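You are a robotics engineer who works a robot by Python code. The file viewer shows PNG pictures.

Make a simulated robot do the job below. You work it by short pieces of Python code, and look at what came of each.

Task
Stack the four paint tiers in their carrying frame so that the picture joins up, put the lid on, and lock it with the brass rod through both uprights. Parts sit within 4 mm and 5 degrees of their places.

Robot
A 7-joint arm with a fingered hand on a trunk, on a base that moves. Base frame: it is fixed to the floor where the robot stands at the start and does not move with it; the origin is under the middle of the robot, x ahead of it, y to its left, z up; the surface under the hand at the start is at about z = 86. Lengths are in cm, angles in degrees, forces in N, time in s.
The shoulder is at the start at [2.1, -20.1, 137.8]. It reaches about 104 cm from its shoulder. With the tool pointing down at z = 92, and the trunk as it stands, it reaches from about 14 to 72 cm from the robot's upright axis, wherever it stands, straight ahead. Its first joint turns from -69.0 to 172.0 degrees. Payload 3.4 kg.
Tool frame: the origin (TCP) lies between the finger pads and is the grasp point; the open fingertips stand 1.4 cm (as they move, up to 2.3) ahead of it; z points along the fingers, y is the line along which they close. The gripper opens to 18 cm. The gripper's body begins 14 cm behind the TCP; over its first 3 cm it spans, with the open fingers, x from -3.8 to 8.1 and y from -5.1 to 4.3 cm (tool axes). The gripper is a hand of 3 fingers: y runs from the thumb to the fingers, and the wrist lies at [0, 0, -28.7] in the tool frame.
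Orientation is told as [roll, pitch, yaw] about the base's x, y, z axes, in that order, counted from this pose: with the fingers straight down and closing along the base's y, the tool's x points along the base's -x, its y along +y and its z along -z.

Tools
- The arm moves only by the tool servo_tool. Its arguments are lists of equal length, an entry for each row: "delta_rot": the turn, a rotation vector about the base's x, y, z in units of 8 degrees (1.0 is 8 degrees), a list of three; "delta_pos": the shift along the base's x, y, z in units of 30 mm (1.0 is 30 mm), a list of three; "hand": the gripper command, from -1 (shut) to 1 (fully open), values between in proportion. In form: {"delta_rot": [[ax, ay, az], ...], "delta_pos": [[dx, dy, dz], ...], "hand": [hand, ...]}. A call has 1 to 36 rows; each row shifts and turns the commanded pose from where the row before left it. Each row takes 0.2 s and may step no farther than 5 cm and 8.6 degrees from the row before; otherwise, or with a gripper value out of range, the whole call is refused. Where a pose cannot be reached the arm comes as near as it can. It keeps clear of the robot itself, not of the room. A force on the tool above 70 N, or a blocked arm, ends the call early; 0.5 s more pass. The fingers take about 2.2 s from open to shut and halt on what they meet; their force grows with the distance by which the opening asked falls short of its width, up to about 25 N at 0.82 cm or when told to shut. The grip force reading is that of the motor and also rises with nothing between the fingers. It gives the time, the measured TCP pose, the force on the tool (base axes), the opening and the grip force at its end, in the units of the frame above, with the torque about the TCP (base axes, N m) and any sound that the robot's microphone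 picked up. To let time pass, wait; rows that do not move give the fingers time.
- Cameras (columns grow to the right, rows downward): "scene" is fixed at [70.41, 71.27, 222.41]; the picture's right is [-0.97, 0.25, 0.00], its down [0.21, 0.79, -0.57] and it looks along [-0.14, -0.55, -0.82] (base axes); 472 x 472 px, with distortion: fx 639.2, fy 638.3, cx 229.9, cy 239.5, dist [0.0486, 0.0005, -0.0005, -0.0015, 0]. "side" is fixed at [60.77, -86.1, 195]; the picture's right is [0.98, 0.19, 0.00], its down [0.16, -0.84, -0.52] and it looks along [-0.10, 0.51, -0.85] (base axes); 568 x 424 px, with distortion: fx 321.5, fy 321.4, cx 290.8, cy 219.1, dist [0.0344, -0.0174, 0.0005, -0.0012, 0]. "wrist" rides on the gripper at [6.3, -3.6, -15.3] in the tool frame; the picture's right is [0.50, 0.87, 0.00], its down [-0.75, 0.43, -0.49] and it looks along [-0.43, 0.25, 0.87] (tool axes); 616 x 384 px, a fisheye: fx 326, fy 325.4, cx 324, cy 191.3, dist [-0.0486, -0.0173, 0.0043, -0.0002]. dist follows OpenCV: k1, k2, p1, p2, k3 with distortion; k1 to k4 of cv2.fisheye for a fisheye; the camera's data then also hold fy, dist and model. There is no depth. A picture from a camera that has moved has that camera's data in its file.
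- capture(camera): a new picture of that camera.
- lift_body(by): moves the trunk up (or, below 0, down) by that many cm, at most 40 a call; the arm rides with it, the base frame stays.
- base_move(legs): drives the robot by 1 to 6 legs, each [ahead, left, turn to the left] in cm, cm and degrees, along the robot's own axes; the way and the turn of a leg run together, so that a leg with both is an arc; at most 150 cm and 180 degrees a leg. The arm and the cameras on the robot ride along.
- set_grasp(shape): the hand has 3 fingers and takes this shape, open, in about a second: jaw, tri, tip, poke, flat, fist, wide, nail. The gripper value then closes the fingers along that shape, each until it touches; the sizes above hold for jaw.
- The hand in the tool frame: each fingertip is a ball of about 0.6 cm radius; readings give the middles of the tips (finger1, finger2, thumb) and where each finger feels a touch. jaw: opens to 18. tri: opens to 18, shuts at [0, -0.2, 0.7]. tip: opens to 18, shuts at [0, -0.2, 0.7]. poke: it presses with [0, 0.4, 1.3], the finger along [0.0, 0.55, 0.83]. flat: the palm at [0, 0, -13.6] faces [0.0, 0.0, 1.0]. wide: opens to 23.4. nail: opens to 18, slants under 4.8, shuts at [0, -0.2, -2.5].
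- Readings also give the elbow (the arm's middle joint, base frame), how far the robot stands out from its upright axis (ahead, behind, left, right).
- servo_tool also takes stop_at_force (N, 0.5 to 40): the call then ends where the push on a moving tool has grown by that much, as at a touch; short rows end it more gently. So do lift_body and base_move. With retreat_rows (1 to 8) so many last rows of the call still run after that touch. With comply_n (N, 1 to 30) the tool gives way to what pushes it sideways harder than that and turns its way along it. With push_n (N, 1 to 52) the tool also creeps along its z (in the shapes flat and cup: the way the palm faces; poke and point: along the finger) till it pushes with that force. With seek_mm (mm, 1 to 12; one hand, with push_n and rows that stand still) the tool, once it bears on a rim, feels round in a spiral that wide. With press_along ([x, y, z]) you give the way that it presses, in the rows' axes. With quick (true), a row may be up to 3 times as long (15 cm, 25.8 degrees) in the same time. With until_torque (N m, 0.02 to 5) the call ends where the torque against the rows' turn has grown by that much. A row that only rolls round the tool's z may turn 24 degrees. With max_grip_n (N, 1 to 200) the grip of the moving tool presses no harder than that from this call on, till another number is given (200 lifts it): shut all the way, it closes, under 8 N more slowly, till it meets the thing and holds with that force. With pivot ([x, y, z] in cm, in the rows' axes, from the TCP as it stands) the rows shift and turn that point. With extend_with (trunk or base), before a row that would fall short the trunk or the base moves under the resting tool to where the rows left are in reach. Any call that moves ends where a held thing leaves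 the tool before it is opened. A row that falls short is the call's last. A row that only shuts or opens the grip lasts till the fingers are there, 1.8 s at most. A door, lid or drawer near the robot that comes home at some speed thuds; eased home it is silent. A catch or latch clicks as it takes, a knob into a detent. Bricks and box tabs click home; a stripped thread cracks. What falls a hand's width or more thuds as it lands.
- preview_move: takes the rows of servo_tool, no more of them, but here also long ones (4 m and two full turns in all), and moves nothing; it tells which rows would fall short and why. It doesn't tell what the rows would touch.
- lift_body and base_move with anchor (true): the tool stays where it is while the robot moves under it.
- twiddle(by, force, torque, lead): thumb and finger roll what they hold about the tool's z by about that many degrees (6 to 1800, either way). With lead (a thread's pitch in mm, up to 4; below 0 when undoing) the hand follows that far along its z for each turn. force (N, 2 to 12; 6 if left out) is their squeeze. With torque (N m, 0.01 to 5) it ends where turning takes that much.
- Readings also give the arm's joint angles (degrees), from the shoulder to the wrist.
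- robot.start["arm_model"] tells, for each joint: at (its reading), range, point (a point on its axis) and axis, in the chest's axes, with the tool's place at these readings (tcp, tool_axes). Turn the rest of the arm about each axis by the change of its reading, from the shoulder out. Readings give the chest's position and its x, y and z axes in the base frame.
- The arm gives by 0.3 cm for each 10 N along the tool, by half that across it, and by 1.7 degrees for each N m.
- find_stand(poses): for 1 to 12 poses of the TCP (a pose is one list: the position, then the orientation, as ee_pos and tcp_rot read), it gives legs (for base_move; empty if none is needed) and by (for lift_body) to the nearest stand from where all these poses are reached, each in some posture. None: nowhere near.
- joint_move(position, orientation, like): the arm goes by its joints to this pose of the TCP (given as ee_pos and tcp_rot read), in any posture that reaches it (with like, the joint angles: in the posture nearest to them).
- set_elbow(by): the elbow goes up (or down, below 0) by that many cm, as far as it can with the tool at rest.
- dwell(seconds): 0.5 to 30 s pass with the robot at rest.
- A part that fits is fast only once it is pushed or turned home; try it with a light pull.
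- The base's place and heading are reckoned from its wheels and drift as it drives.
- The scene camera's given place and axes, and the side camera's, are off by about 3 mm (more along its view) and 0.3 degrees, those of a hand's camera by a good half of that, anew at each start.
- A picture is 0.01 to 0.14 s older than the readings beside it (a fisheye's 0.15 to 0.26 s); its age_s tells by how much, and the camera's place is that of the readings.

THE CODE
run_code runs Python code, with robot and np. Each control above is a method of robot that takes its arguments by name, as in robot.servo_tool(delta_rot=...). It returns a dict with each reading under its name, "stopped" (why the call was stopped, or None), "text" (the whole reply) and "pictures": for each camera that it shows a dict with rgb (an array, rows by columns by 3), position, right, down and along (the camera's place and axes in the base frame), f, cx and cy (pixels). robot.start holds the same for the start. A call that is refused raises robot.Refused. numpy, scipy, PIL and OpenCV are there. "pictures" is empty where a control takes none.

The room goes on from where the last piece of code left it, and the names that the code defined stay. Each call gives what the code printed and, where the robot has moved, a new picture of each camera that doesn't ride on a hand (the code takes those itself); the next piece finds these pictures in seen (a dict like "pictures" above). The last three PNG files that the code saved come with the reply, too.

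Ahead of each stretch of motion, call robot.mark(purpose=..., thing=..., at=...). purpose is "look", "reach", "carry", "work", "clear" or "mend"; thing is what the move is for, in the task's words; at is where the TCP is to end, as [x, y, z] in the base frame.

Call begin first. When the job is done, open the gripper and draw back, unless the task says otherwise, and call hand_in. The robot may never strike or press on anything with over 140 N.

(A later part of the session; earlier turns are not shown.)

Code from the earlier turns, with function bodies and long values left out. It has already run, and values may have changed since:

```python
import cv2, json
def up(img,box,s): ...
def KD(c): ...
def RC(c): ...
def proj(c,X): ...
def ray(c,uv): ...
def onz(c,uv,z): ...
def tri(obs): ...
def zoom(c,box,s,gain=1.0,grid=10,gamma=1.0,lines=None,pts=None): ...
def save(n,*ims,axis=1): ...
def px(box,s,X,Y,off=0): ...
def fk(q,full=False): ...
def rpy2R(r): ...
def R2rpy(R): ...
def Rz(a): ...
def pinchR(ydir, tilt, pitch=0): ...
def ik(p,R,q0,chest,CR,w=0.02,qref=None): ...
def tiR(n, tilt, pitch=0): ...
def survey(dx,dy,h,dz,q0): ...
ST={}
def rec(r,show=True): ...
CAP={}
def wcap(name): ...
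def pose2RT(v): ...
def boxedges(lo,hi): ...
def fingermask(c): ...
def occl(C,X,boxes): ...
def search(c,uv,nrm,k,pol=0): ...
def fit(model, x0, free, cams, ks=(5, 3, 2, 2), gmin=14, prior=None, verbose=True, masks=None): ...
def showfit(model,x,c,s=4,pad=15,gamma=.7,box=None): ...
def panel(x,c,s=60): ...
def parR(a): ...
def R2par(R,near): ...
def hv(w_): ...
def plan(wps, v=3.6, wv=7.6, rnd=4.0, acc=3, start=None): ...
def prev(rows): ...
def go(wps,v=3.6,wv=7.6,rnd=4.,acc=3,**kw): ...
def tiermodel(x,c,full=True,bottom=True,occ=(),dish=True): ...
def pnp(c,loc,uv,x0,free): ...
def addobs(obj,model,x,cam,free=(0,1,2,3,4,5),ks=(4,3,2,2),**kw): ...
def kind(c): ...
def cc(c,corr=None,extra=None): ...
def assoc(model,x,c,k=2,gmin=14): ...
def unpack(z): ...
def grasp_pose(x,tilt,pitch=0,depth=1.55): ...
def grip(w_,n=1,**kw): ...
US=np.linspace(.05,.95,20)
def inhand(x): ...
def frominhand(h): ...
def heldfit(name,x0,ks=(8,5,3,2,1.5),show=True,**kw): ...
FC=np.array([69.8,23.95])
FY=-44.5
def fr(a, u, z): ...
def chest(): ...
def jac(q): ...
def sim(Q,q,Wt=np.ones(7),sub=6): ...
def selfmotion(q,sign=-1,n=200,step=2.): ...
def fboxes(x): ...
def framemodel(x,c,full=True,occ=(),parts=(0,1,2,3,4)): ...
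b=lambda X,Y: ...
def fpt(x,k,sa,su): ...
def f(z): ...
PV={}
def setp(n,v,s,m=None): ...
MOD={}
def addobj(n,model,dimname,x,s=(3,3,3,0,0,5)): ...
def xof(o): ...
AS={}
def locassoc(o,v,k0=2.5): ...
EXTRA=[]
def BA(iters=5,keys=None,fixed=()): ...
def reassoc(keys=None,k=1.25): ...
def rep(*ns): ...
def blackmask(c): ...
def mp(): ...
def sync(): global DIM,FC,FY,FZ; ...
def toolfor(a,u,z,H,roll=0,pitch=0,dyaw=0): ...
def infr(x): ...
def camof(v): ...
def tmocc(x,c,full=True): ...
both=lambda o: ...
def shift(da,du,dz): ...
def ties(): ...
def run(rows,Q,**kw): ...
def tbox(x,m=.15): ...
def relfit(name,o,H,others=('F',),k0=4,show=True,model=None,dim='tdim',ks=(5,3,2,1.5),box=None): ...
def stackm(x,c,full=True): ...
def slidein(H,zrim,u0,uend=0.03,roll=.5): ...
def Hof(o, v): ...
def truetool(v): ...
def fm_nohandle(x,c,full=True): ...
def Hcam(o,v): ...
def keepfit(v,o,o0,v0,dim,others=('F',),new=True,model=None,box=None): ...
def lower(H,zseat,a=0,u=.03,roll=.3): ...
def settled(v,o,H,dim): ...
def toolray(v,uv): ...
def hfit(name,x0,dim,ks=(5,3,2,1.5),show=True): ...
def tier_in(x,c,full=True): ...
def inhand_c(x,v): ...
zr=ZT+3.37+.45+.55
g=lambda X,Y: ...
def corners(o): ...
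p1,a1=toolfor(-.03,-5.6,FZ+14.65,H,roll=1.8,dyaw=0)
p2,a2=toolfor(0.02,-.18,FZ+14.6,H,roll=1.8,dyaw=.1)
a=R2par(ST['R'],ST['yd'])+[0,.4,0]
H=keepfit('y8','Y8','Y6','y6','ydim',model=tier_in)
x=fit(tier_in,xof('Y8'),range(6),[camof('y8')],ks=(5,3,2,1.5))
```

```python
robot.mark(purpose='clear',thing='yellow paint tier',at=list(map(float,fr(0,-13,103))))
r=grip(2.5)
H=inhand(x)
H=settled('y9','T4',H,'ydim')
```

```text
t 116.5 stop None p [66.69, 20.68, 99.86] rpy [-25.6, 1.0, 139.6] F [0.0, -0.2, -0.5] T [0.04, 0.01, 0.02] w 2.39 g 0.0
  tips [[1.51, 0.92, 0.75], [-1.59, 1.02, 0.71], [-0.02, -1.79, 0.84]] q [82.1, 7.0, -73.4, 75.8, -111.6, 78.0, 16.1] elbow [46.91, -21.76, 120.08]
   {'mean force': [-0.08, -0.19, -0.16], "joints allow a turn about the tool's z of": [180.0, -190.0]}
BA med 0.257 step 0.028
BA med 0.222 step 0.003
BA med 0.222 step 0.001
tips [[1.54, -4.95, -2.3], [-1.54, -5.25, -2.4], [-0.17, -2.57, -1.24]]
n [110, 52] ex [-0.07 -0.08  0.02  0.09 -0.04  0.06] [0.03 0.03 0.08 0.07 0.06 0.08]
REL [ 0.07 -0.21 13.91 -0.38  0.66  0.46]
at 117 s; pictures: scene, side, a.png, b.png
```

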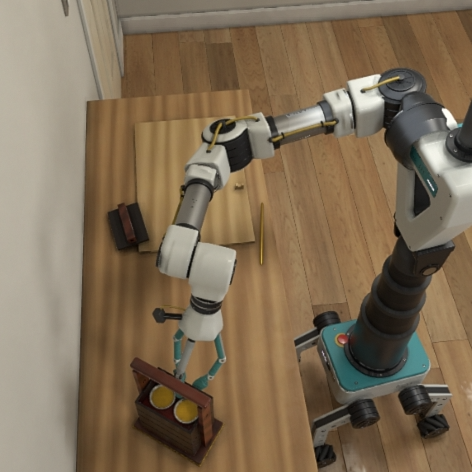

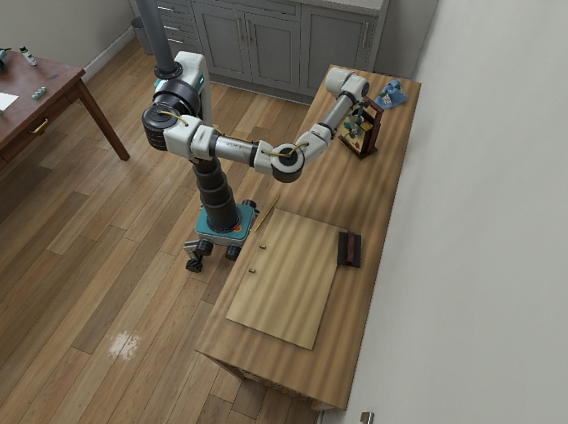

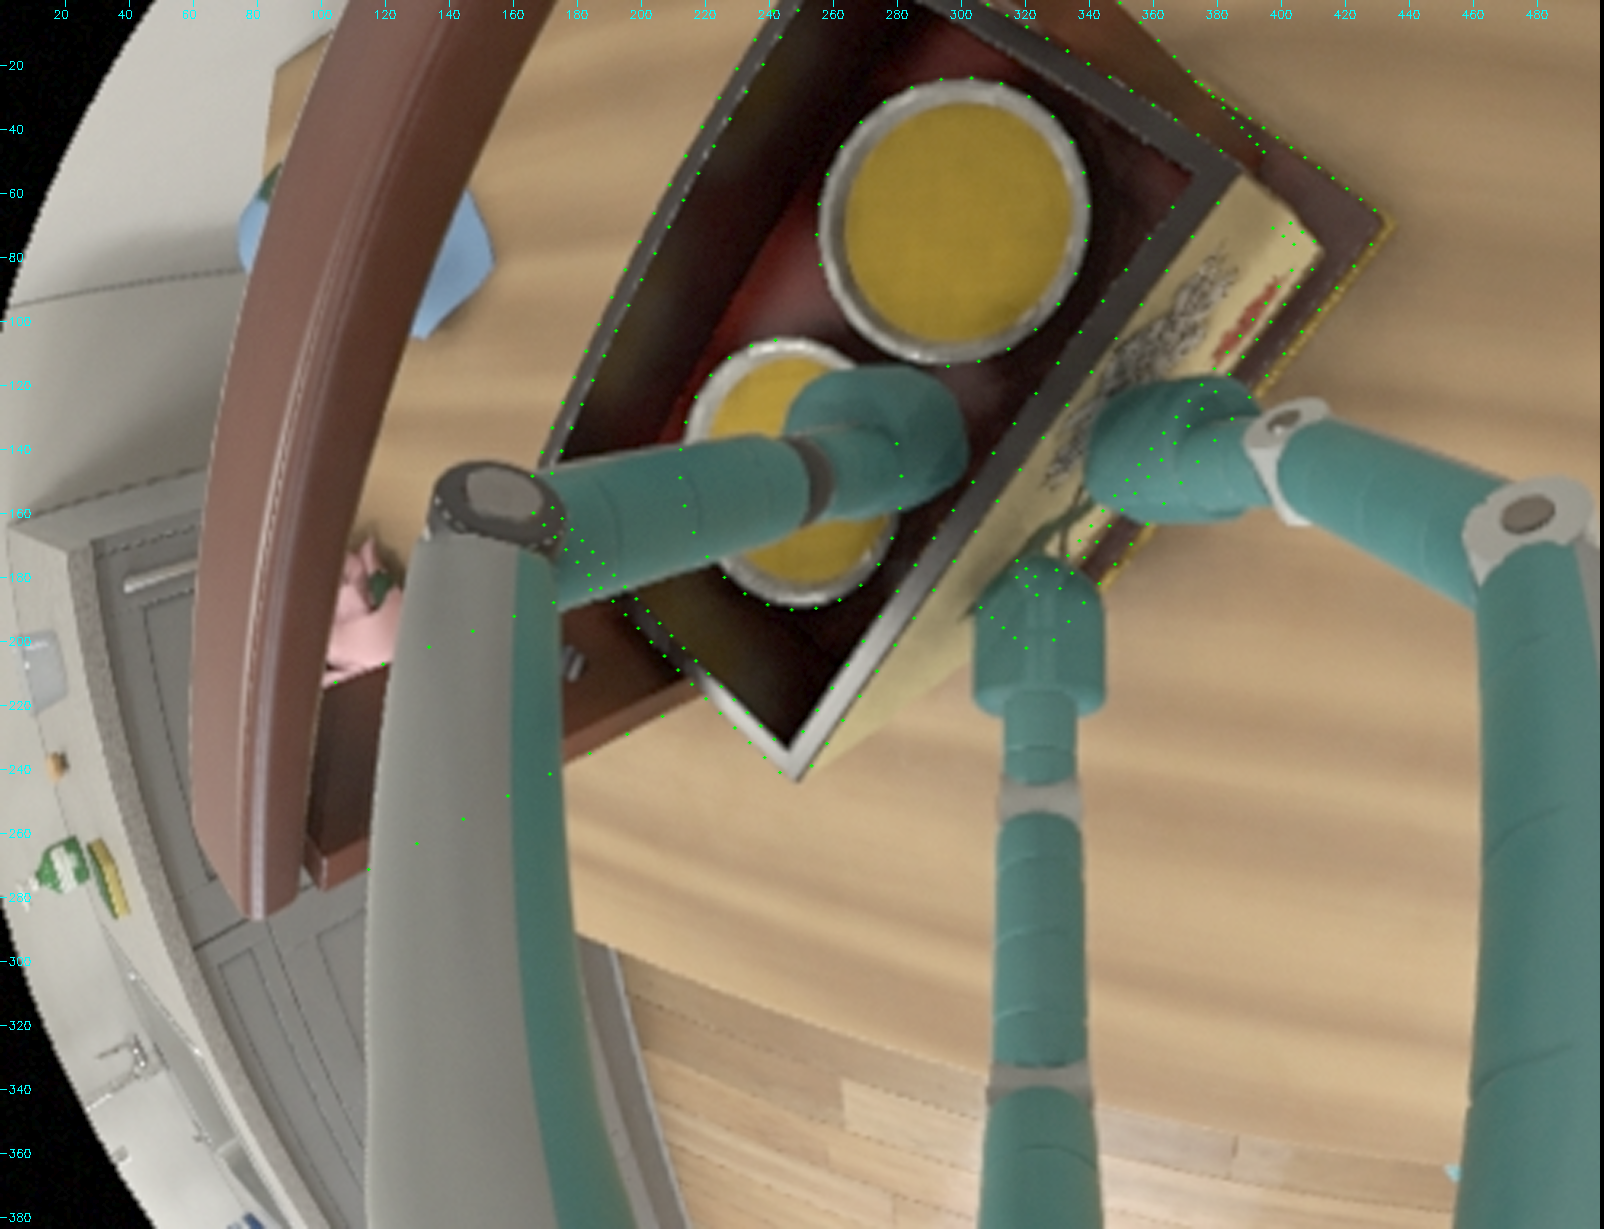

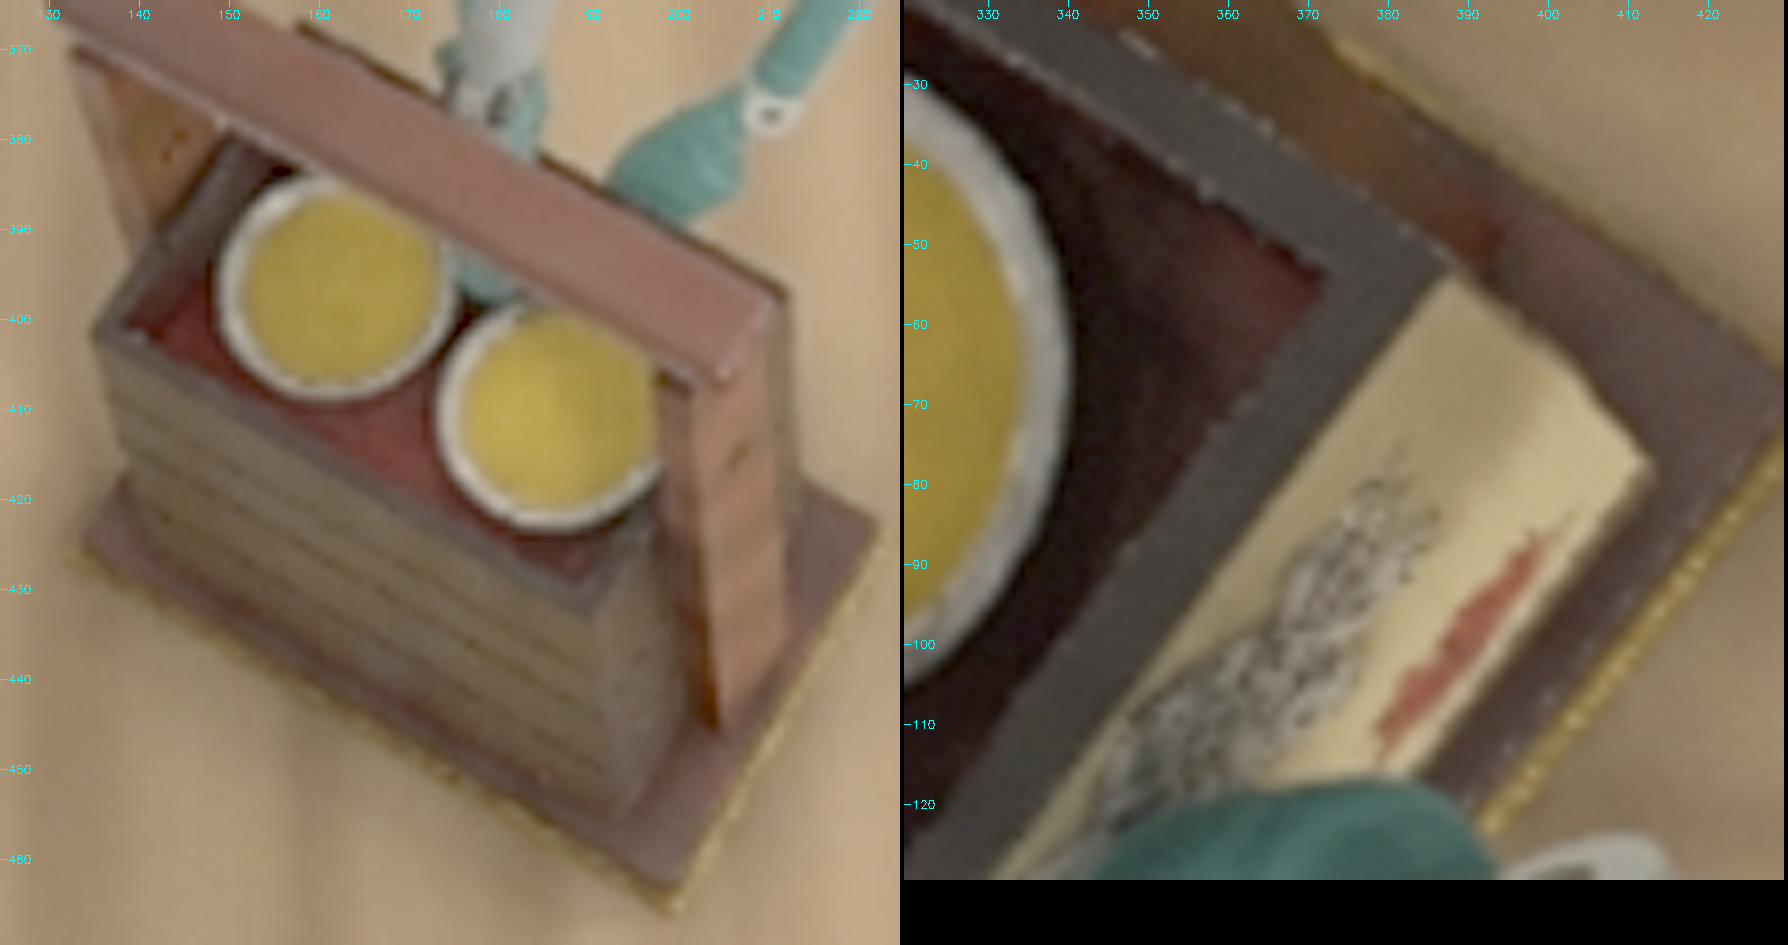

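```python
H=keepfit('y9','T4b','T4','y9','ydim',new=False,model=tier_in)
# lid: origin at the centre of the plate's top; dims L,W,t,Lb,wb,hb
def lboxes(x):
    L,Wd,t,Lb,wb,hb=x[6:12];return [([-L/2,-Wd/2,-t],[L/2,Wd/2,0]),([-Lb/2,-wb/2,0],[Lb/2,wb/2,hb])]
def lidmodel(x,c,full=True):
    R,t=pose2RT(x);C=(c['position']-t)@R;X=[];Tg=[];V=[];Po=[];n=len(US);bs=lboxes(x)
    for bi,(lo,hi) in enumerate(bs):
        for a_,b_,n0,n1 in boxedges(lo,hi):
            X.append(a_+US[:,None]*(b_-a_))
            if full:
                Tg.append(np.tile((b_-a_)/np.linalg.norm(b_-a_),(n,1)));f0=(C-a_)@n0>0;f1=(C-a_)@n1>0;vert=abs(a_[2]-b_[2])>.1
                if bi==0: V.append(np.full(n,(f0!=f1) and not vert)&(np.arange(n)>=0));Po.append(np.tile(n0+n1,(n,1)))
                else: V.append(np.full(n,f0!=f1)&((np.arange(n)%4==1)|(np.linalg.norm(b_-a_)>5)));Po.append(np.zeros((n,3)))
    X=np.concatenate(X)@R.T+t
    if not full: return (X,)
    V=np.concatenate(V);V&=~occl(c['position'],X,[(R,t,np.array(lo)+.04,np.array(hi)-.04) for lo,hi in bs]+list(c.get('locc',[])))
    return X,np.concatenate(Tg)@R.T,V,np.concatenate(Po)@R.T
xl=np.r_[71.7,-30.55,87.6,0,0,93.5,12.9,8.44,.5,11.8,2.0,2.3]
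LV=['S0','D0','start','s1','b5','g0','g1','r0','r2','y0','y2']
for v in LV:
    if kind(CAP[v])=='wrist' and 'xm' not in CAP[v]: CAP[v]['xm']=blackmask(CAP[v])[0]
for rp in [(-5,-3),(5,3),(-5,3),(5,-3)]:
    y=xl.copy();y[3:5]=rp;R,t=pose2RT(y);print(rp,[(t+R@[sx*6.45,sy*4.2,0]).round(1).tolist() for sx,sy in[(-1,-1),(-1,1),(1,1),(1,-1)]])
ims=[]
for v in ['b5','g0','g1','r0','r2','y2']:
    c=camof(v);uv=proj(c,lidmodel(xl,c,False)[0]);lo=np.clip(uv.min(0)-12,0,[616,384]).astype(int);hi=np.clip(uv.max(0)+12,0,[616,384]).astype(int);print(v,lo,hi)
    ims.append(zoom(c,(lo[0],lo[1],hi[0],hi[1]),5,gamma=.6))
save('a.png',*ims[:3]);save('b.png',*ims[3:])
```

```text
BA med 0.344 step 0.027
BA med 0.359 step 0.002
BA med 0.396 step 0.001
shift in hand px [0. 0.] ex [-0.07 -0.09 -0.01  0.08 -0.02  0.06] n [41]
REL [ 0.09 -0.22 13.88 -0.39  0.67  0.45]
(-5, -3) [[76.3, -36.7, 87.6], [67.9, -37.2, 86.9], [67.1, -24.4, 87.6], [75.5, -23.9, 88.3]]
(5, 3) [[76.3, -36.7, 87.6], [67.9, -37.2, 88.3], [67.1, -24.4, 87.6], [75.5, -23.9, 86.9]]
(-5, 3) [[76.3, -36.7, 88.3], [67.9, -37.3, 87.6], [67.1, -24.4, 86.9], [75.5, -23.8, 87.6]]
(5, -3) [[76.3, -36.7, 86.9], [67.9, -37.3, 87.6], [67.1, -24.4, 88.3], [75.5, -23.8, 87.6]]
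b5 [77  0] [187 114]
g0 [450  76] [616 274]
g1 [475  89] [616 309]
r0 [497 288] [616 384]
r2 [481 290] [606 384]
y2 [456 244] [616 384]
at 117 s; pictures: none, as the robot has not moved
```

```python
for nm,k in (('Sl','scene'),('Dl','side')):
    CAP[nm]=dict(robot.capture(camera=k)['pictures'][k])
xl=np.array([71.7,-30.55,87.6,5,-3,93.5,12.9,8.44,.5,11.8,2.0,2.3])
save('a.png',cv2.resize(CAP['Sl']['rgb'],None,fx=2,fy=2,interpolation=cv2.INTER_CUBIC),cv2.resize(CAP['Dl']['rgb'],None,fx=2,fy=2,interpolation=cv2.INTER_CUBIC))
ims=[]
for v in ['Sl','Dl','start','s1','b5','g0']:
    c=camof(v);uv=proj(c,lidmodel(xl,c,False)[0]);m=uv.mean(0).astype(int);h=int(max(np.ptp(uv,axis=0))/2+10)
    H,W=c['rgb'].shape[:2];box=(max(m[0]-h,0),max(m[1]-h,0),min(m[0]+h,W),min(m[1]+h,H))
    ims.append(zoom(c,box,500/(2*h),gamma=.6));print(v,box,np.linalg.norm(c['position']-xl[:3]).round(1),c['position'].round(1))
save('b.png',*ims[:3]);save('c.png',*ims[3:])
```

```text
Sl (np.int64(94), np.int64(190), np.int64(160), np.int64(256)) 169.1 [ 70.8  71.3 222.6]
Dl (np.int64(321), np.int64(220), np.int64(377), np.int64(276)) 120.9 [ 60.8 -85.8 194.6]
start (np.int64(234), np.int64(250), np.int64(320), np.int64(336)) 72.5 [ 20.8 -48.6 135.9]
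s1 (np.int64(233), np.int64(272), np.int64(333), np.int64(372)) 60.9 [ 26.4 -48.6 124. ]
b5 (np.int64(56), 0, np.int64(196), np.int64(111)) 40.7 [ 50.1 -51.7 114.9]
g0 (np.int64(447), np.int64(90), 616, np.int64(278)) 28.0 [ 56.6 -30.5 111.2]
at 117 s; pictures: b.png, c.png
```

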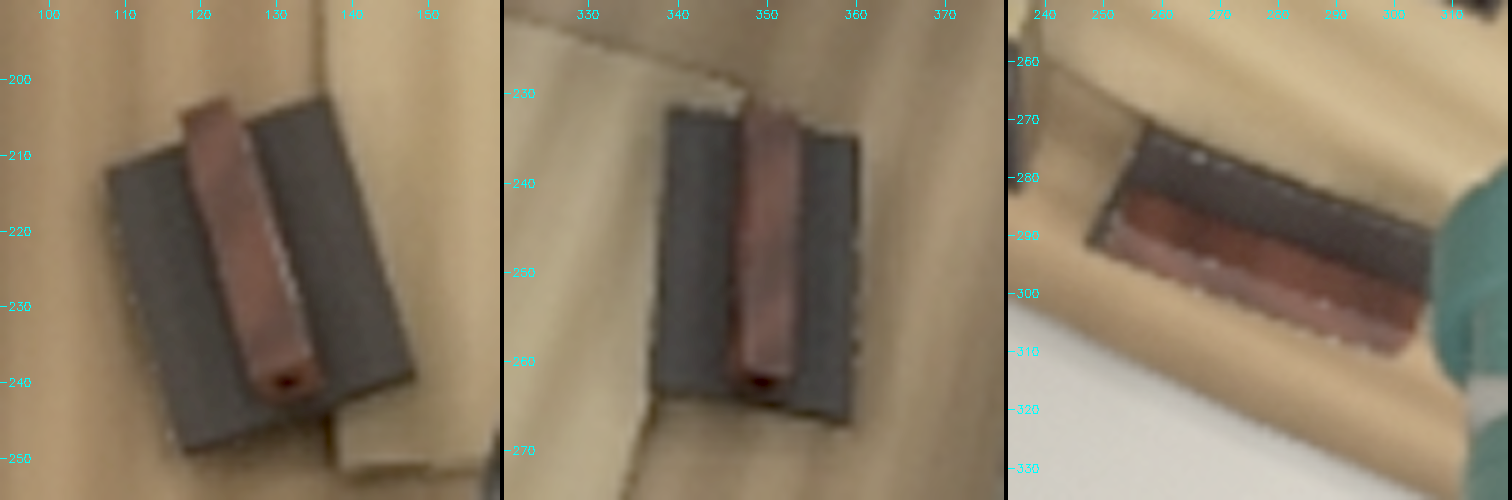

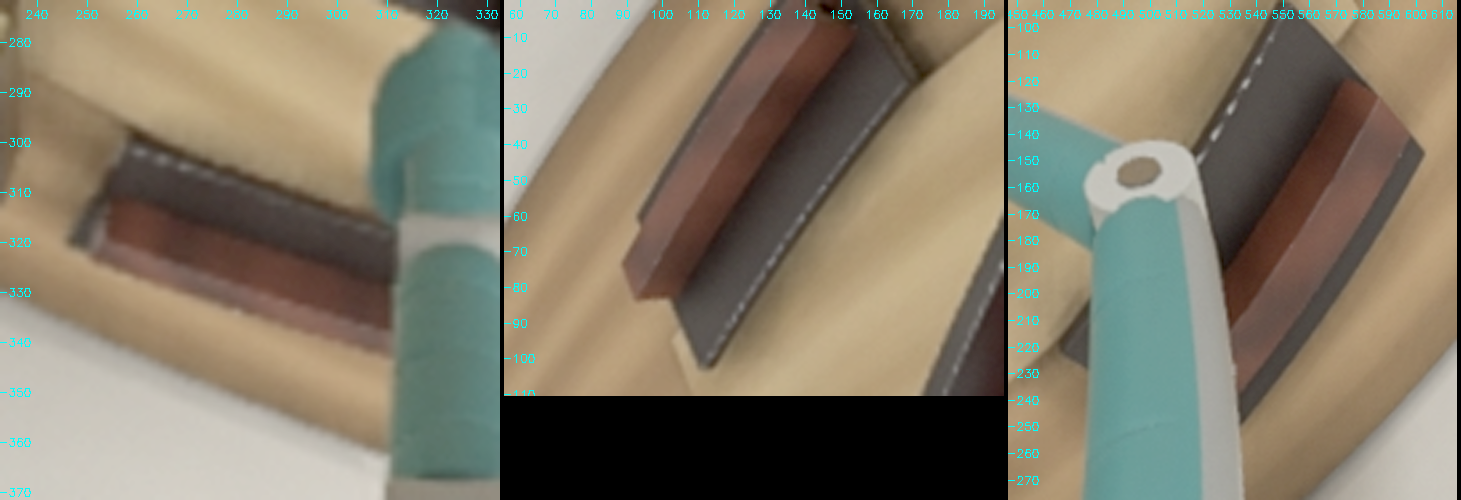

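```python
LV2=['Sl','Dl','S0','D0','start','s1','b5','g0','g1','r0','r2','y0','y2']
cams=[]
for v in LV2:
    c=camof(v)
    if kind(c)=='wrist':
        m,g_=blackmask(c)
        c['xm']=(m|g_) if v in('g0','r0','y0') else m
        if v in('g0','r0','y0'):
            c['xm']=c['xm']|(cv2.dilate(fingermask(c).astype(np.uint8),np.ones((21,21),np.uint8))>0)
    cams.append(c)
xl1=fit(lidmodel,xl,range(6),cams,ks=(4,3,2))
xl1=fit(lidmodel,xl1,range(12),cams,ks=(3,2,1.5,1.5),prior={8:(.5,.3)})
ims=[]
for v,c in zip(LV2,cams):
    if v in('S0','D0','start'): continue
    uv=proj(c,lidmodel(xl1,c,False)[0]);m=uv.mean(0).astype(int);h=int(max(np.ptp(uv,axis=0))/2+10)
    H,W=c['rgb'].shape[:2];box=(max(m[0]-h,0),max(m[1]-h,0),min(m[0]+h,W),min(m[1]+h,H))
    ims.append(showfit(lidmodel,xl1,c,380/(2*h),box=box))
save('b.png',*ims[:5]);save('c.png',*ims[5:])
```

```text
fit [ 71.74 -30.39  87.64   6.97  -1.62  93.58  12.9    8.44   0.5   11.8    2.     2.3 ] n 1041 med 0.33
fit [ 71.75 -30.4   87.77   7.87  -1.84  93.59  12.79   8.38   0.72  11.85   1.93   2.1 ] n 1053 med 0.27
at 117 s; pictures: b.png, c.png
```

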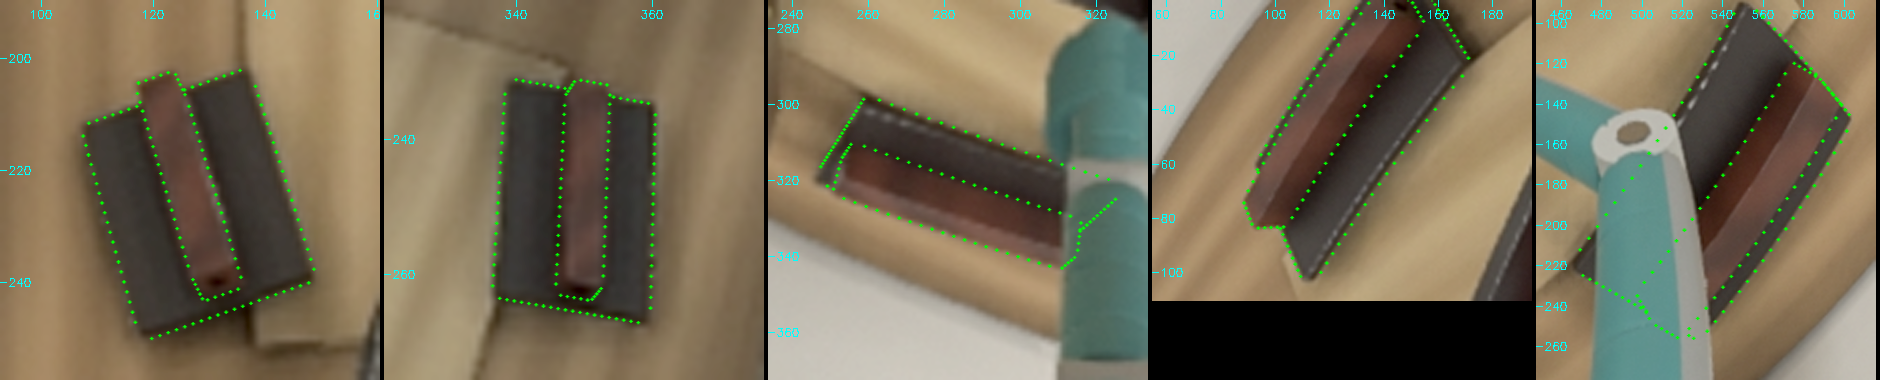

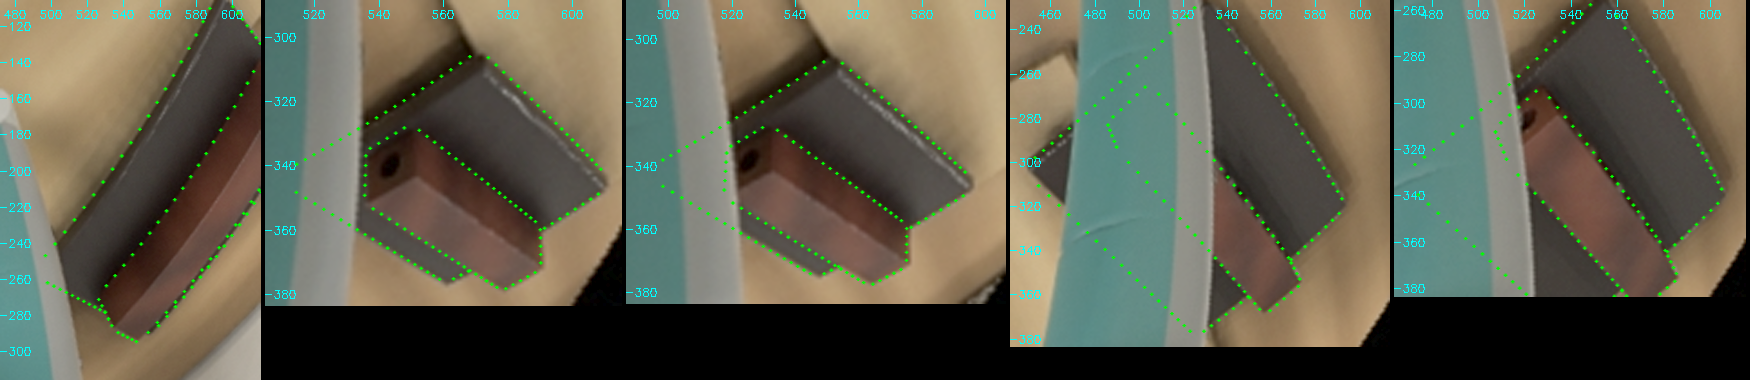

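```python
print(xof('F').round(2), FZ, FC, FY)
def handpts(p,R,w):
    r=(w+1.2)/2;zt=.62+.11*r
    ch=[(r,zt),(2.3+.85*r,-2.3-.1*r),(4.75+.63*r,-6.35-.45*r),(3.1,-14)]
    P=[]
    for an in(30,150,270):
        d=np.array([np.cos(np.radians(an)),np.sin(np.radians(an))])
        for (r0,z0),(r1,z1) in zip(ch[:-1],ch[1:]):
            for s in np.linspace(0,1,9): P.append(np.r_[d*(r0+(r1-r0)*s),z0+(z1-z0)*s,.6 if z0>0 and s<.3 else .75])
    for z in(-15,-18,-22,-26):
        for an in range(0,360,30): P.append(np.r_[4*np.cos(np.radians(an)),4*np.sin(np.radians(an)),z,.8])
    P.append([6.3,-3.6,-16.5,2.5]);P=np.array(P)
    return P[:,:3]@R.T+p,P[:,3]
def clear(p,R,w,extra=(),only=None):
    X,rad=handpts(p,R,w);Rf,tf=pose2RT(xof('F'));L=(X-tf)@Rf
    bs=list(fboxes(xof('F')))+[([-6.45,-4.25,0],[6.45,4.25,13.85])]+list(extra)
    out=[]
    for lo,hi in bs: out.append((np.linalg.norm(np.maximum(np.maximum(np.array(lo)-L,L-np.array(hi)),0),axis=1)-rad).min())
    return np.round(out,2)
def wof(h): return (h+1)*9
def lidgrasp(x,th=18,h0=.72):
    Rl,tl=pose2RT(x)   # lid: +y toward the robot
    Rg=Rl@pinchR(-90,th,0);ys=(x[10]+1.2)/np.cos(np.radians(th));r=ys/1.5;zt=.62+.11*r
    thumb=tl+Rl@np.array([0,x[10]/2+.6,h0])
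    return thumb-Rg@np.array([0,-r,zt]),Rg,r
pg,Rg,rg=lidgrasp(xl1);ag=R2par(Rg,363);print(pg,ag,rg)
pre=pg-Rg[:,2]*5.5
a0=R2par(ST['R'],ST['yd'])
wps=[(shift(0,-1.4,3.0),None,None),(shift(0,-11,4),(232,-20,0),None),((62,-12,103),(310,0,0),4.8),(pre+[-1,1.5,3],ag,4.8),(pre,ag,4.8)]
rows,Q=plan(wps,rnd=[1.0,4,8,3]);print(len(Q))
qs=sim(Q,ST['q'])
for i in range(0,len(Q)): print(i,Q[i].round(1),clear(Q[i,:3],parR(Q[i,3:6]),wof(Q[i,6])),qs[i].round(0))
prev(rows)
```

```text
[ 69.97  24.13  87.19   0.     0.   -44.45  16.47   9.91   1.2   12.96   8.38   0.42   0.41   6.68   0.92   2.79  22.49   1.16  16.54   1.85  15.69] 87.18802432824491 [69.97 24.13] -44.44894004388819
[ 72.3  -30.43  89.93] [363.59  10.13   1.84] 2.194400935059842
26
0 [ 66.7  20.7  99.9 229.6 -25.6   1.   -0.7] [10.91  5.79  5.49  1.05 -0.6 ] [  82.    7.  -73.   76. -112.   78.   16.]
1 [ 66.4  20.4 100.7 229.6 -25.6   1.   -0.7] [11.73  5.86  5.77  1.24 -0.6 ] [  82.    8.  -73.   77. -111.   78.   17.]
2 [ 65.9  19.9 102.3 229.6 -25.6   1.   -0.7] [13.38  6.08  6.35  1.96  0.67] [  84.    8.  -72.   79. -110.   80.   17.]
3 [ 64.2  18.1 103.1 230.1 -24.3   0.8  -0.7] [14.65  7.11  7.42  4.19  2.3 ] [  84.   11.  -72.   82. -109.   82.   18.]
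4 [ 61.7  15.6 103.5 231.  -22.3   0.4  -0.7] [16.21  9.34  9.64  7.45  5.44] [  84.   14.  -71.   88. -106.   85.   19.]
5 [ 59.9  12.7 103.7 234.6 -19.9   0.1  -0.7] [17.76 12.21 11.9  10.57  8.72] [  84.   18.  -71.   91. -103.   87.   16.]
6 [ 59.4   9.8 103.7 241.7 -17.6   0.   -0.7] [18.9  14.67 13.27 12.65 10.93] [ 84.  21. -70.  91. -99.  89.   6.]
7 [ 59.6   7.5 103.7 248.9 -15.7   0.   -0.7] [19.66 16.49 14.15 13.98 12.29] [ 84.  23. -70.  90. -97.  91.  -4.]
8 [ 59.9   5.1 103.6 256.1 -13.8   0.   -0.6] [20.48 18.28 15.24 15.34 13.68] [ 84.  24. -70.  88. -94.  92. -14.]
9 [ 60.2   2.8 103.5 263.4 -12.    0.   -0.6] [21.4  20.13 16.54 16.81 15.13] [ 84.  26. -71.  87. -93.  94. -23.]
10 [ 60.5   0.5 103.4 270.6 -10.1   0.   -0.6] [22.41 22.07 18.03 18.25 16.67] [ 85.  27. -71.  86. -92.  96. -33.]
11 [ 60.8  -1.8 103.4 277.8  -8.3   0.   -0.6] [23.56 24.1  19.3  18.96 18.36] [ 85.  28. -72.  85. -92.  98. -42.]
12 [ 61.   -4.1 103.3 285.1  -6.4   0.   -0.5] [24.88 26.24 20.14 19.81 20.18] [ 86.  30. -72.  84. -92. 100. -51.]
13 [ 61.4  -6.4 103.2 292.3  -4.6   0.   -0.5] [26.32 28.5  21.11 20.81 22.12] [ 86.  31. -73.  84. -92. 101. -60.]
14 [ 61.8  -8.7 103.  299.6  -2.8   0.1  -0.5] [27.85 30.07 22.22 21.96 24.16] [ 87.  33. -74.  84. -93. 102. -69.]
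15 [ 62.4 -11.  102.7 306.8  -1.1   0.2  -0.5] [29.46 31.35 23.5  23.28 26.14] [ 87.  35. -74.  85. -94. 102. -78.]
16 [ 63.1 -13.3 102.3 314.1   0.5   0.3  -0.5] [30.97 32.83 24.98 24.79 27.24] [ 87.  37. -75.  85. -95. 102. -87.]
17 [ 63.9 -15.7 101.9 321.4   2.1   0.4  -0.5] [32.39 34.55 26.66 26.5  28.54] [ 87.  40. -75.  85. -96. 101. -97.]
18 [ 64.9 -18.  101.4 328.8   3.5   0.6  -0.5] [33.86 36.53 28.55 28.43 30.05] [  87.   42.  -75.   85.  -98.   99. -107.]
19 [ 66.1 -20.4 100.7 336.1   4.9   0.9  -0.5] [35.31 38.77 30.67 30.58 31.79] [  87.   44.  -76.   85.  -99.   97. -117.]
20 [ 67.2 -22.7 100.1 343.5   6.3   1.2  -0.5] [36.87 41.26 33.04 32.97 33.81] [  86.   47.  -76.   84.  -99.   95. -128.]
21 [ 68.4 -25.1  99.4 350.8   7.7   1.4  -0.5] [38.51 44.   35.66 35.61 36.1 ] [  85.   49.  -76.   82. -100.   92. -138.]
22 [ 69.5 -27.5  98.8 358.2   9.1   1.7  -0.5] [40.2  47.   38.52 38.49 38.31] [  84.   51.  -75.   80.  -99.   89. -150.]
23 [ 70.6 -29.4  97.5 363.1  10.    1.8  -0.5] [41.5  49.42 40.76 40.76 39.96] [  83.   52.  -75.   78.  -99.   86. -158.]
24 [ 71.1 -30.3  96.1 363.6  10.1   1.8  -0.5] [41.88 50.26 41.45 41.47 40.67] [  82.   52.  -75.   76.  -99.   85. -160.]
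25 [ 71.3 -30.7  95.3 363.6  10.1   1.8  -0.5] [42.04 50.61 41.73 41.76 41.  ] [  81.   52.  -76.   75.  -99.   84. -161.]
25 rows: every row is in reach
fingertips at the last pose, as now bent (base frame): [[72.1, -28.9, 94.8], [72.4, -32.0, 94.7], [69.5, -30.6, 94.2]]
at 117 s; pictures: scene, side
```

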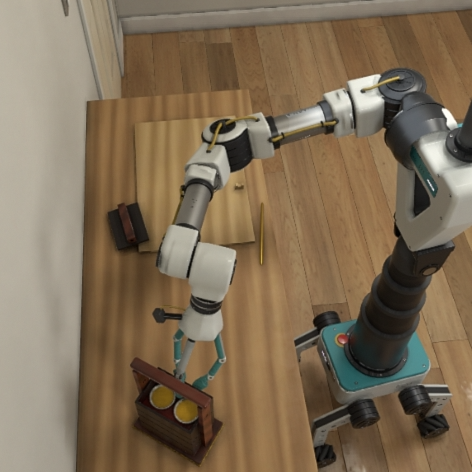

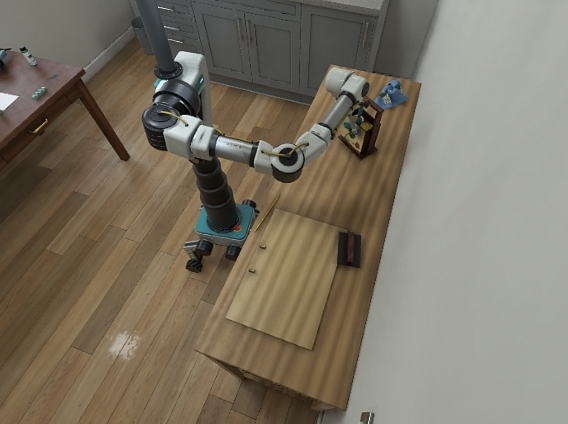

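```python
print(infr(PV['T4']),PV[MOD['T4'][1]])
Rt,tt=pose2RT(PV['T4']);tips=np.array(ST['r']['fingertips'])
def tipsinT(p,R): 
    L=(p+tips@R.T-tt)@Rt; return L
print(tipsinT(ST['p'],ST['R']).round(2))
wps=[(shift(0,-.55,2.2),None,None),(shift(0,-2.2,3.6),None,None),(shift(0,-11,4),(232,-20,0),None),((62,-12,103),(310,0,0),4.8),(pre+[-1,1.5,3],ag,4.8),(pre,ag,4.8)]
rows,Q=plan(wps,rnd=[.6,1.,4,8,3]);print(len(Q))
for s in np.linspace(0,3.5,15):
    i=int(s);a=Q[i]+(Q[i+1]-Q[i])*(s-i);print(round(s,2),tipsinT(a[:3],parR(a[3:6]))[:,1:].round(2).tolist(),clear(a[:3],parR(a[3:6]),2.4)[3])
```

```text
[ 0.07 -0.21 13.91 -0.38  0.66  0.46] [12.9   8.45  3.37  2.89  2.6   1.93  0.48]
[[ 1.54 -4.95 -2.3 ]
 [-1.54 -5.25 -2.4 ]
 [-0.17 -2.57 -1.24]]
26
0.0 [[-4.95, -2.3], [-5.25, -2.4], [-2.57, -1.24]] 1.08
0.25 [[-5.0, -2.08], [-5.3, -2.18], [-2.63, -1.02]] 1.04
0.5 [[-5.06, -1.87], [-5.36, -1.97], [-2.68, -0.81]] 1.04
0.75 [[-5.11, -1.65], [-5.41, -1.75], [-2.74, -0.59]] 1.06
1.0 [[-5.17, -1.44], [-5.47, -1.54], [-2.79, -0.38]] 1.1
1.25 [[-5.34, -1.03], [-5.64, -1.13], [-2.96, 0.03]] 1.26
1.5 [[-5.51, -0.63], [-5.81, -0.73], [-3.13, 0.43]] 1.42
1.75 [[-5.68, -0.23], [-5.98, -0.33], [-3.3, 0.83]] 1.56
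2.0 [[-5.85, 0.17], [-6.15, 0.08], [-3.47, 1.23]] 1.72
2.25 [[-6.43, 0.46], [-6.74, 0.37], [-4.06, 1.52]] 2.27
2.5 [[-7.02, 0.75], [-7.32, 0.66], [-4.64, 1.8]] 2.82
2.75 [[-7.6, 1.04], [-7.91, 0.95], [-5.22, 2.08]] 3.37
3.0 [[-8.18, 1.33], [-8.5, 1.24], [-5.8, 2.36]] 3.93
3.25 [[-9.07, 1.37], [-9.4, 1.28], [-6.69, 2.38]] 4.76
3.5 [[-9.96, 1.4], [-10.31, 1.32], [-7.58, 2.39]] 5.58
at 117 s; pictures: none, as the robot has not moved
```

```python
e=shift(0,-10,4)
robot.mark(purpose='clear',thing='yellow paint tier',at=e.round(1).tolist())
go([(shift(0,-.45,2.3),None,None),(shift(0,-2.0,3.7),None,None),(e,(231,-21,0),None)],rnd=[.6,1.],acc=2,stop_at_force=None) if False else go([(shift(0,-.45,2.3),None,None),(shift(0,-2.0,3.7),None,None),(e,(231,-21,0),None)],rnd=[.6,1.],acc=3)
c=wcap('y10')
robot.mark(purpose='reach',thing='lid',at=pg.round(1).tolist())
go([((62,-12,103),(310,0,0),4.8),(pre+[-1,1.5,3],ag,4.8),(pre,ag,4.8)],rnd=[8,3])
c=wcap('l0')
save('b.png',zoom(CAP['y10'],(0,0,616,384),2.5,gamma=.7,grid=50));save('c.png',zoom(c,(0,0,616,384),2.5,gamma=.7,grid=50))
```

```text
t 118.4 stop None p [59.65, 13.46, 104.04] rpy [-21.3, -0.2, 141.3] F [-0.3, 0.1, -0.3] T [0.03, 0.0, -0.01] w 2.42 g 0.0
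  tips [[1.69, 1.0, 0.68], [-1.59, 1.02, 0.71], [-0.02, -1.79, 0.84]] q [84.5, 16.7, -71.1, 91.9, -104.5, 87.1, 20.9] elbow [45.92, -28.31, 121.8]
   {"joints allow a turn about the tool's z of": [160.0, -190.0]}
  err [-0.04 -0.08  0.18] [ 0.3 -0.3 -0.2] meas-cmd [-0.06 -0.11  0.18]
t 123.4 stop None p [71.12, -30.57, 94.92] rpy [10.3, 2.2, -86.5] F [0.1, 0.0, -0.3] T [0.06, 0.0, 0.01] w 4.53 g 0.1
  tips [[2.61, 1.52, 0.8], [-2.53, 1.52, 0.78], [-0.01, -2.94, 0.81]] q [81.2, 51.8, -75.5, 75.8, -99.5, 84.0, -160.3] elbow [34.48, -48.45, 121.69]
   {"joints allow a turn about the tool's z of": [330.0, -10.0]}
  err [-0.23  0.09 -0.42] [-0.09  0.17  0.36] meas-cmd [-0.29 -0.02 -0.24]
at 123 s; pictures: scene, side, b.png, c.png
```

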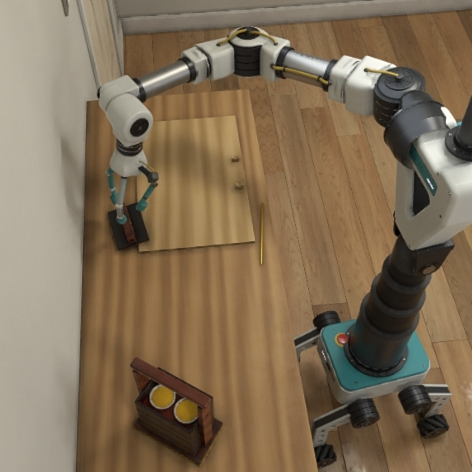

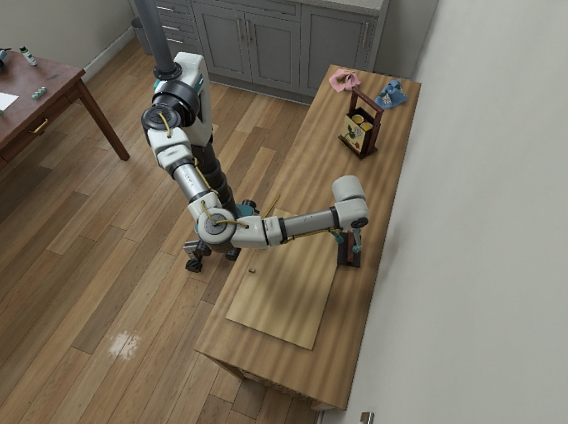

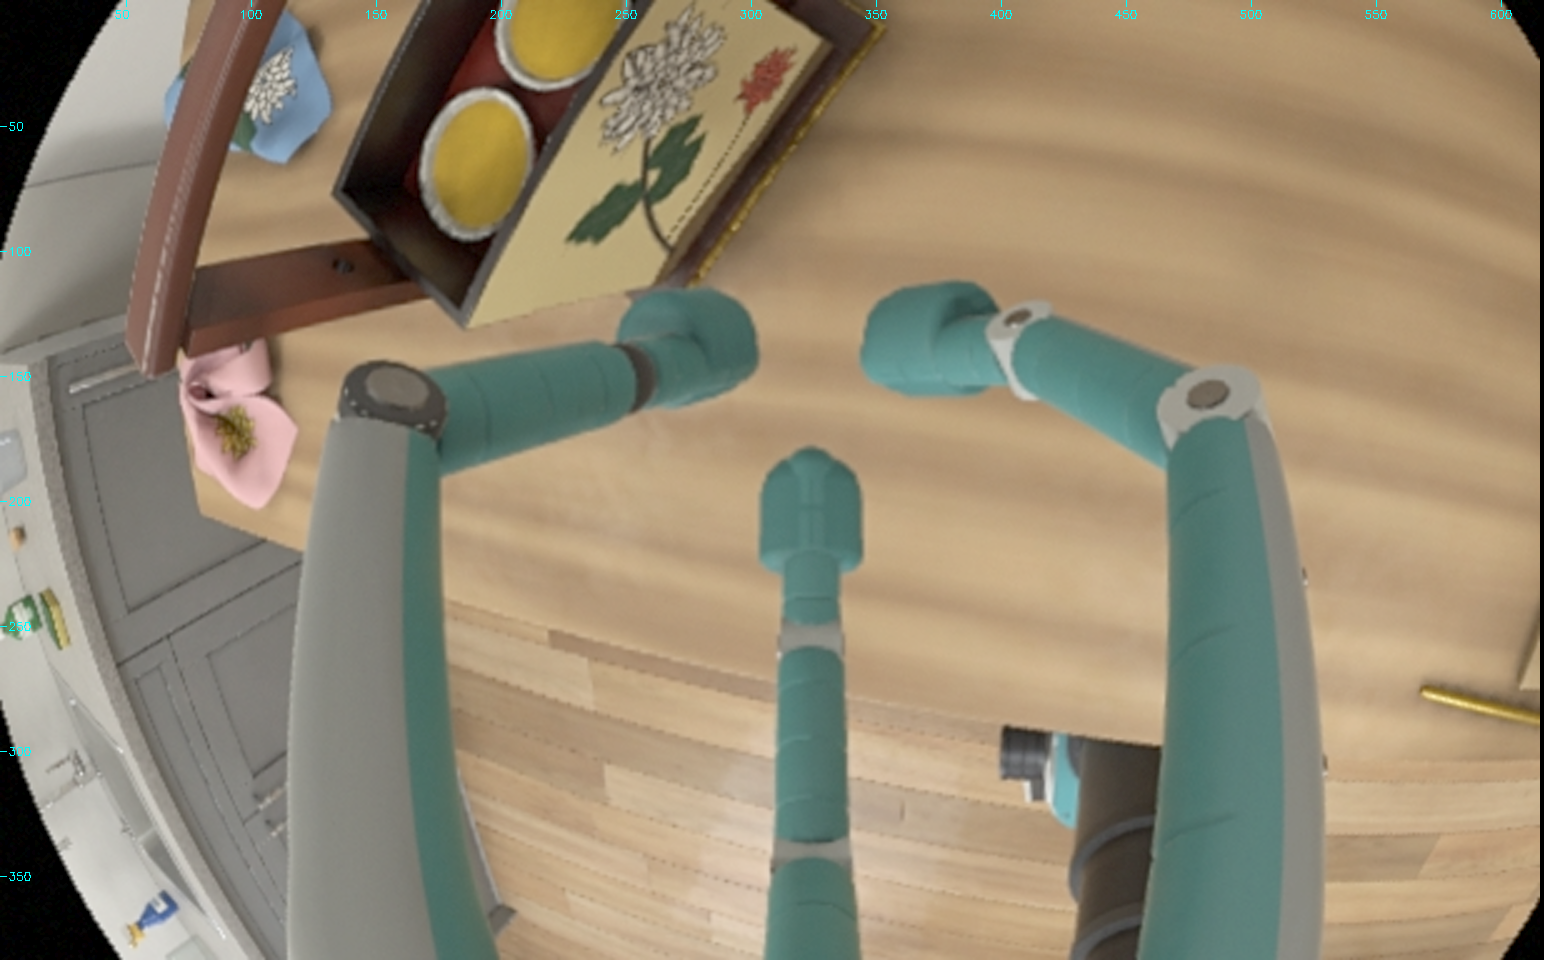

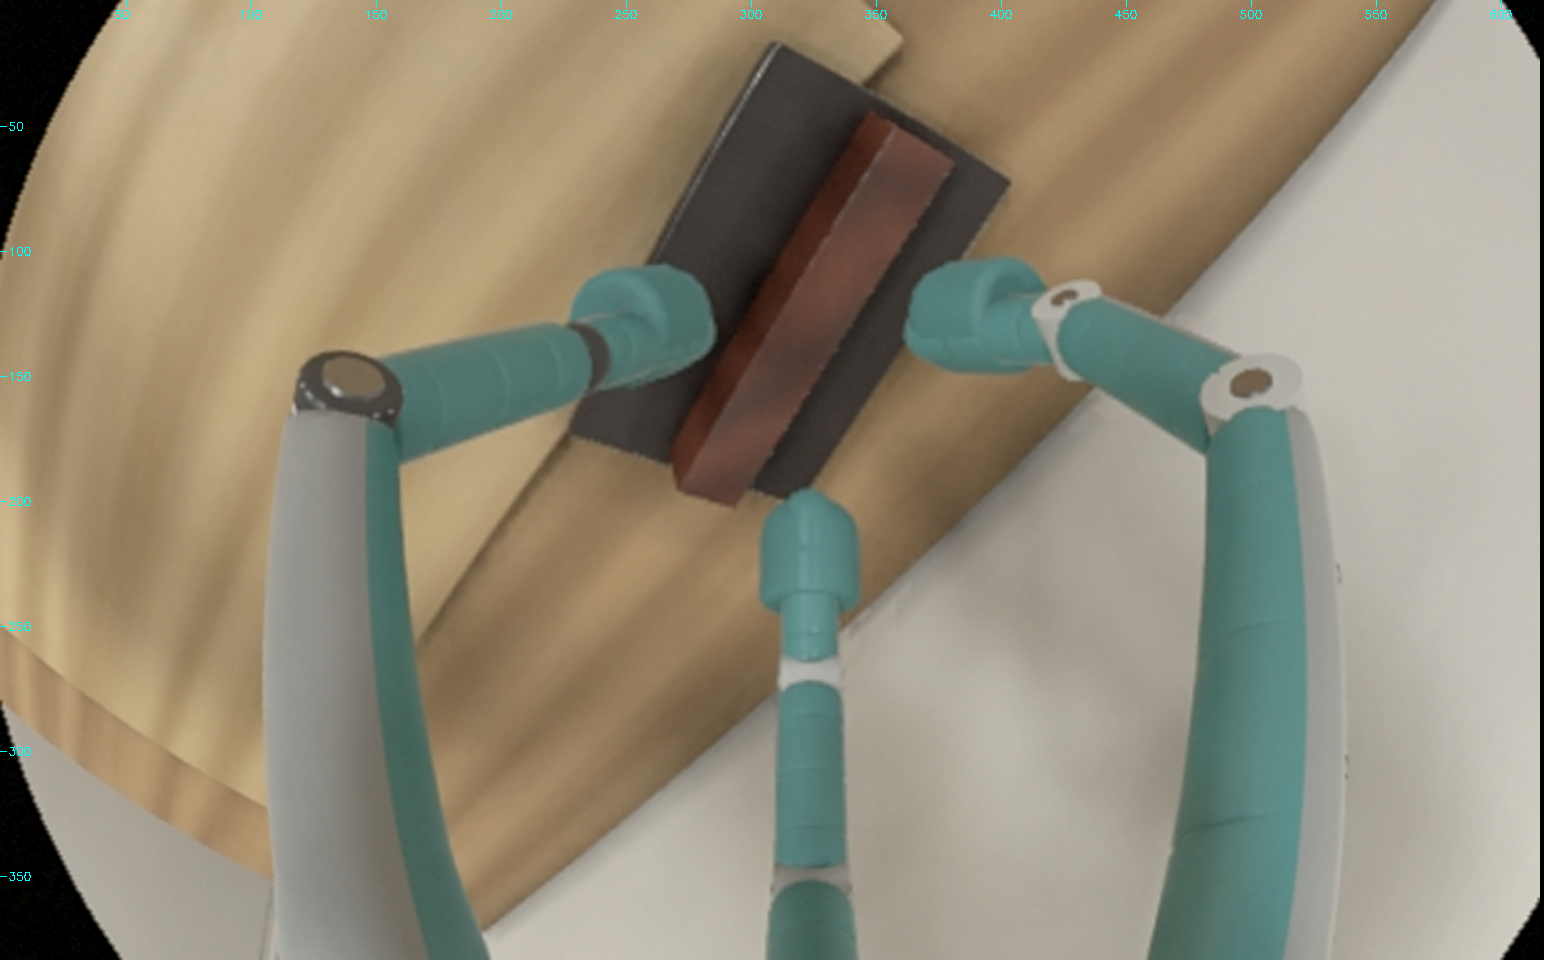

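```python
CAP['Sl0']=dict(robot.capture(camera='scene')['pictures']['scene']);CAP['Dl0']=dict(robot.capture(camera='side')['pictures']['side'])
for v,c_ in zip(LV2,cams):
    if 'xm' in c_: CAP[v]['xm_old']=CAP[v].get('xm');CAP[v]['xm']=c_['xm']
m,g_=blackmask(CAP['l0']);CAP['l0']['xm']=m|g_
setp('ldim',xl1[6:],[.2,.2,.2,.3,.2,.2]);addobj('L',lidmodel,'ldim',xl1[:6],3)
LV3=['Sl','Dl','S0','D0','s1','b5','g0','g1','r0','r2','y0','y2','l0']
for v in LV3: locassoc('L',v,3)
keys=[('L',v) for v in LV3 if ('L',v) in AS];sv=EXTRA[:];EXTRA[:]=[]
fx=['wrist','scene','side']
for i in range(3): BA(3,keys=keys,fixed=fx);reassoc(keys)
EXTRA[:]=sv
print(xof('L').round(2),ST['sd']['L'],ST['sd']['ldim'],PV['ex_l0'])
save('b.png',showfit(lidmodel,xof('L'),camof('l0'),5,box=(200,0,440,220)))
```

```text
BA med 0.139 step 0.033
BA med 0.127 step 0.006
BA med 0.128 step 0.005
[ 71.77 -30.41  87.71   7.44  -1.51  93.46  12.87   8.37   0.7   11.97   1.95   2.08] [0.01 0.02 0.03 0.16 0.12 0.07] [0.03 0.03 0.03 0.03 0.01 0.02] [-0.07 -0.1   0.08 -0.08  0.01  0.04]
at 123 s; pictures: b.png
```

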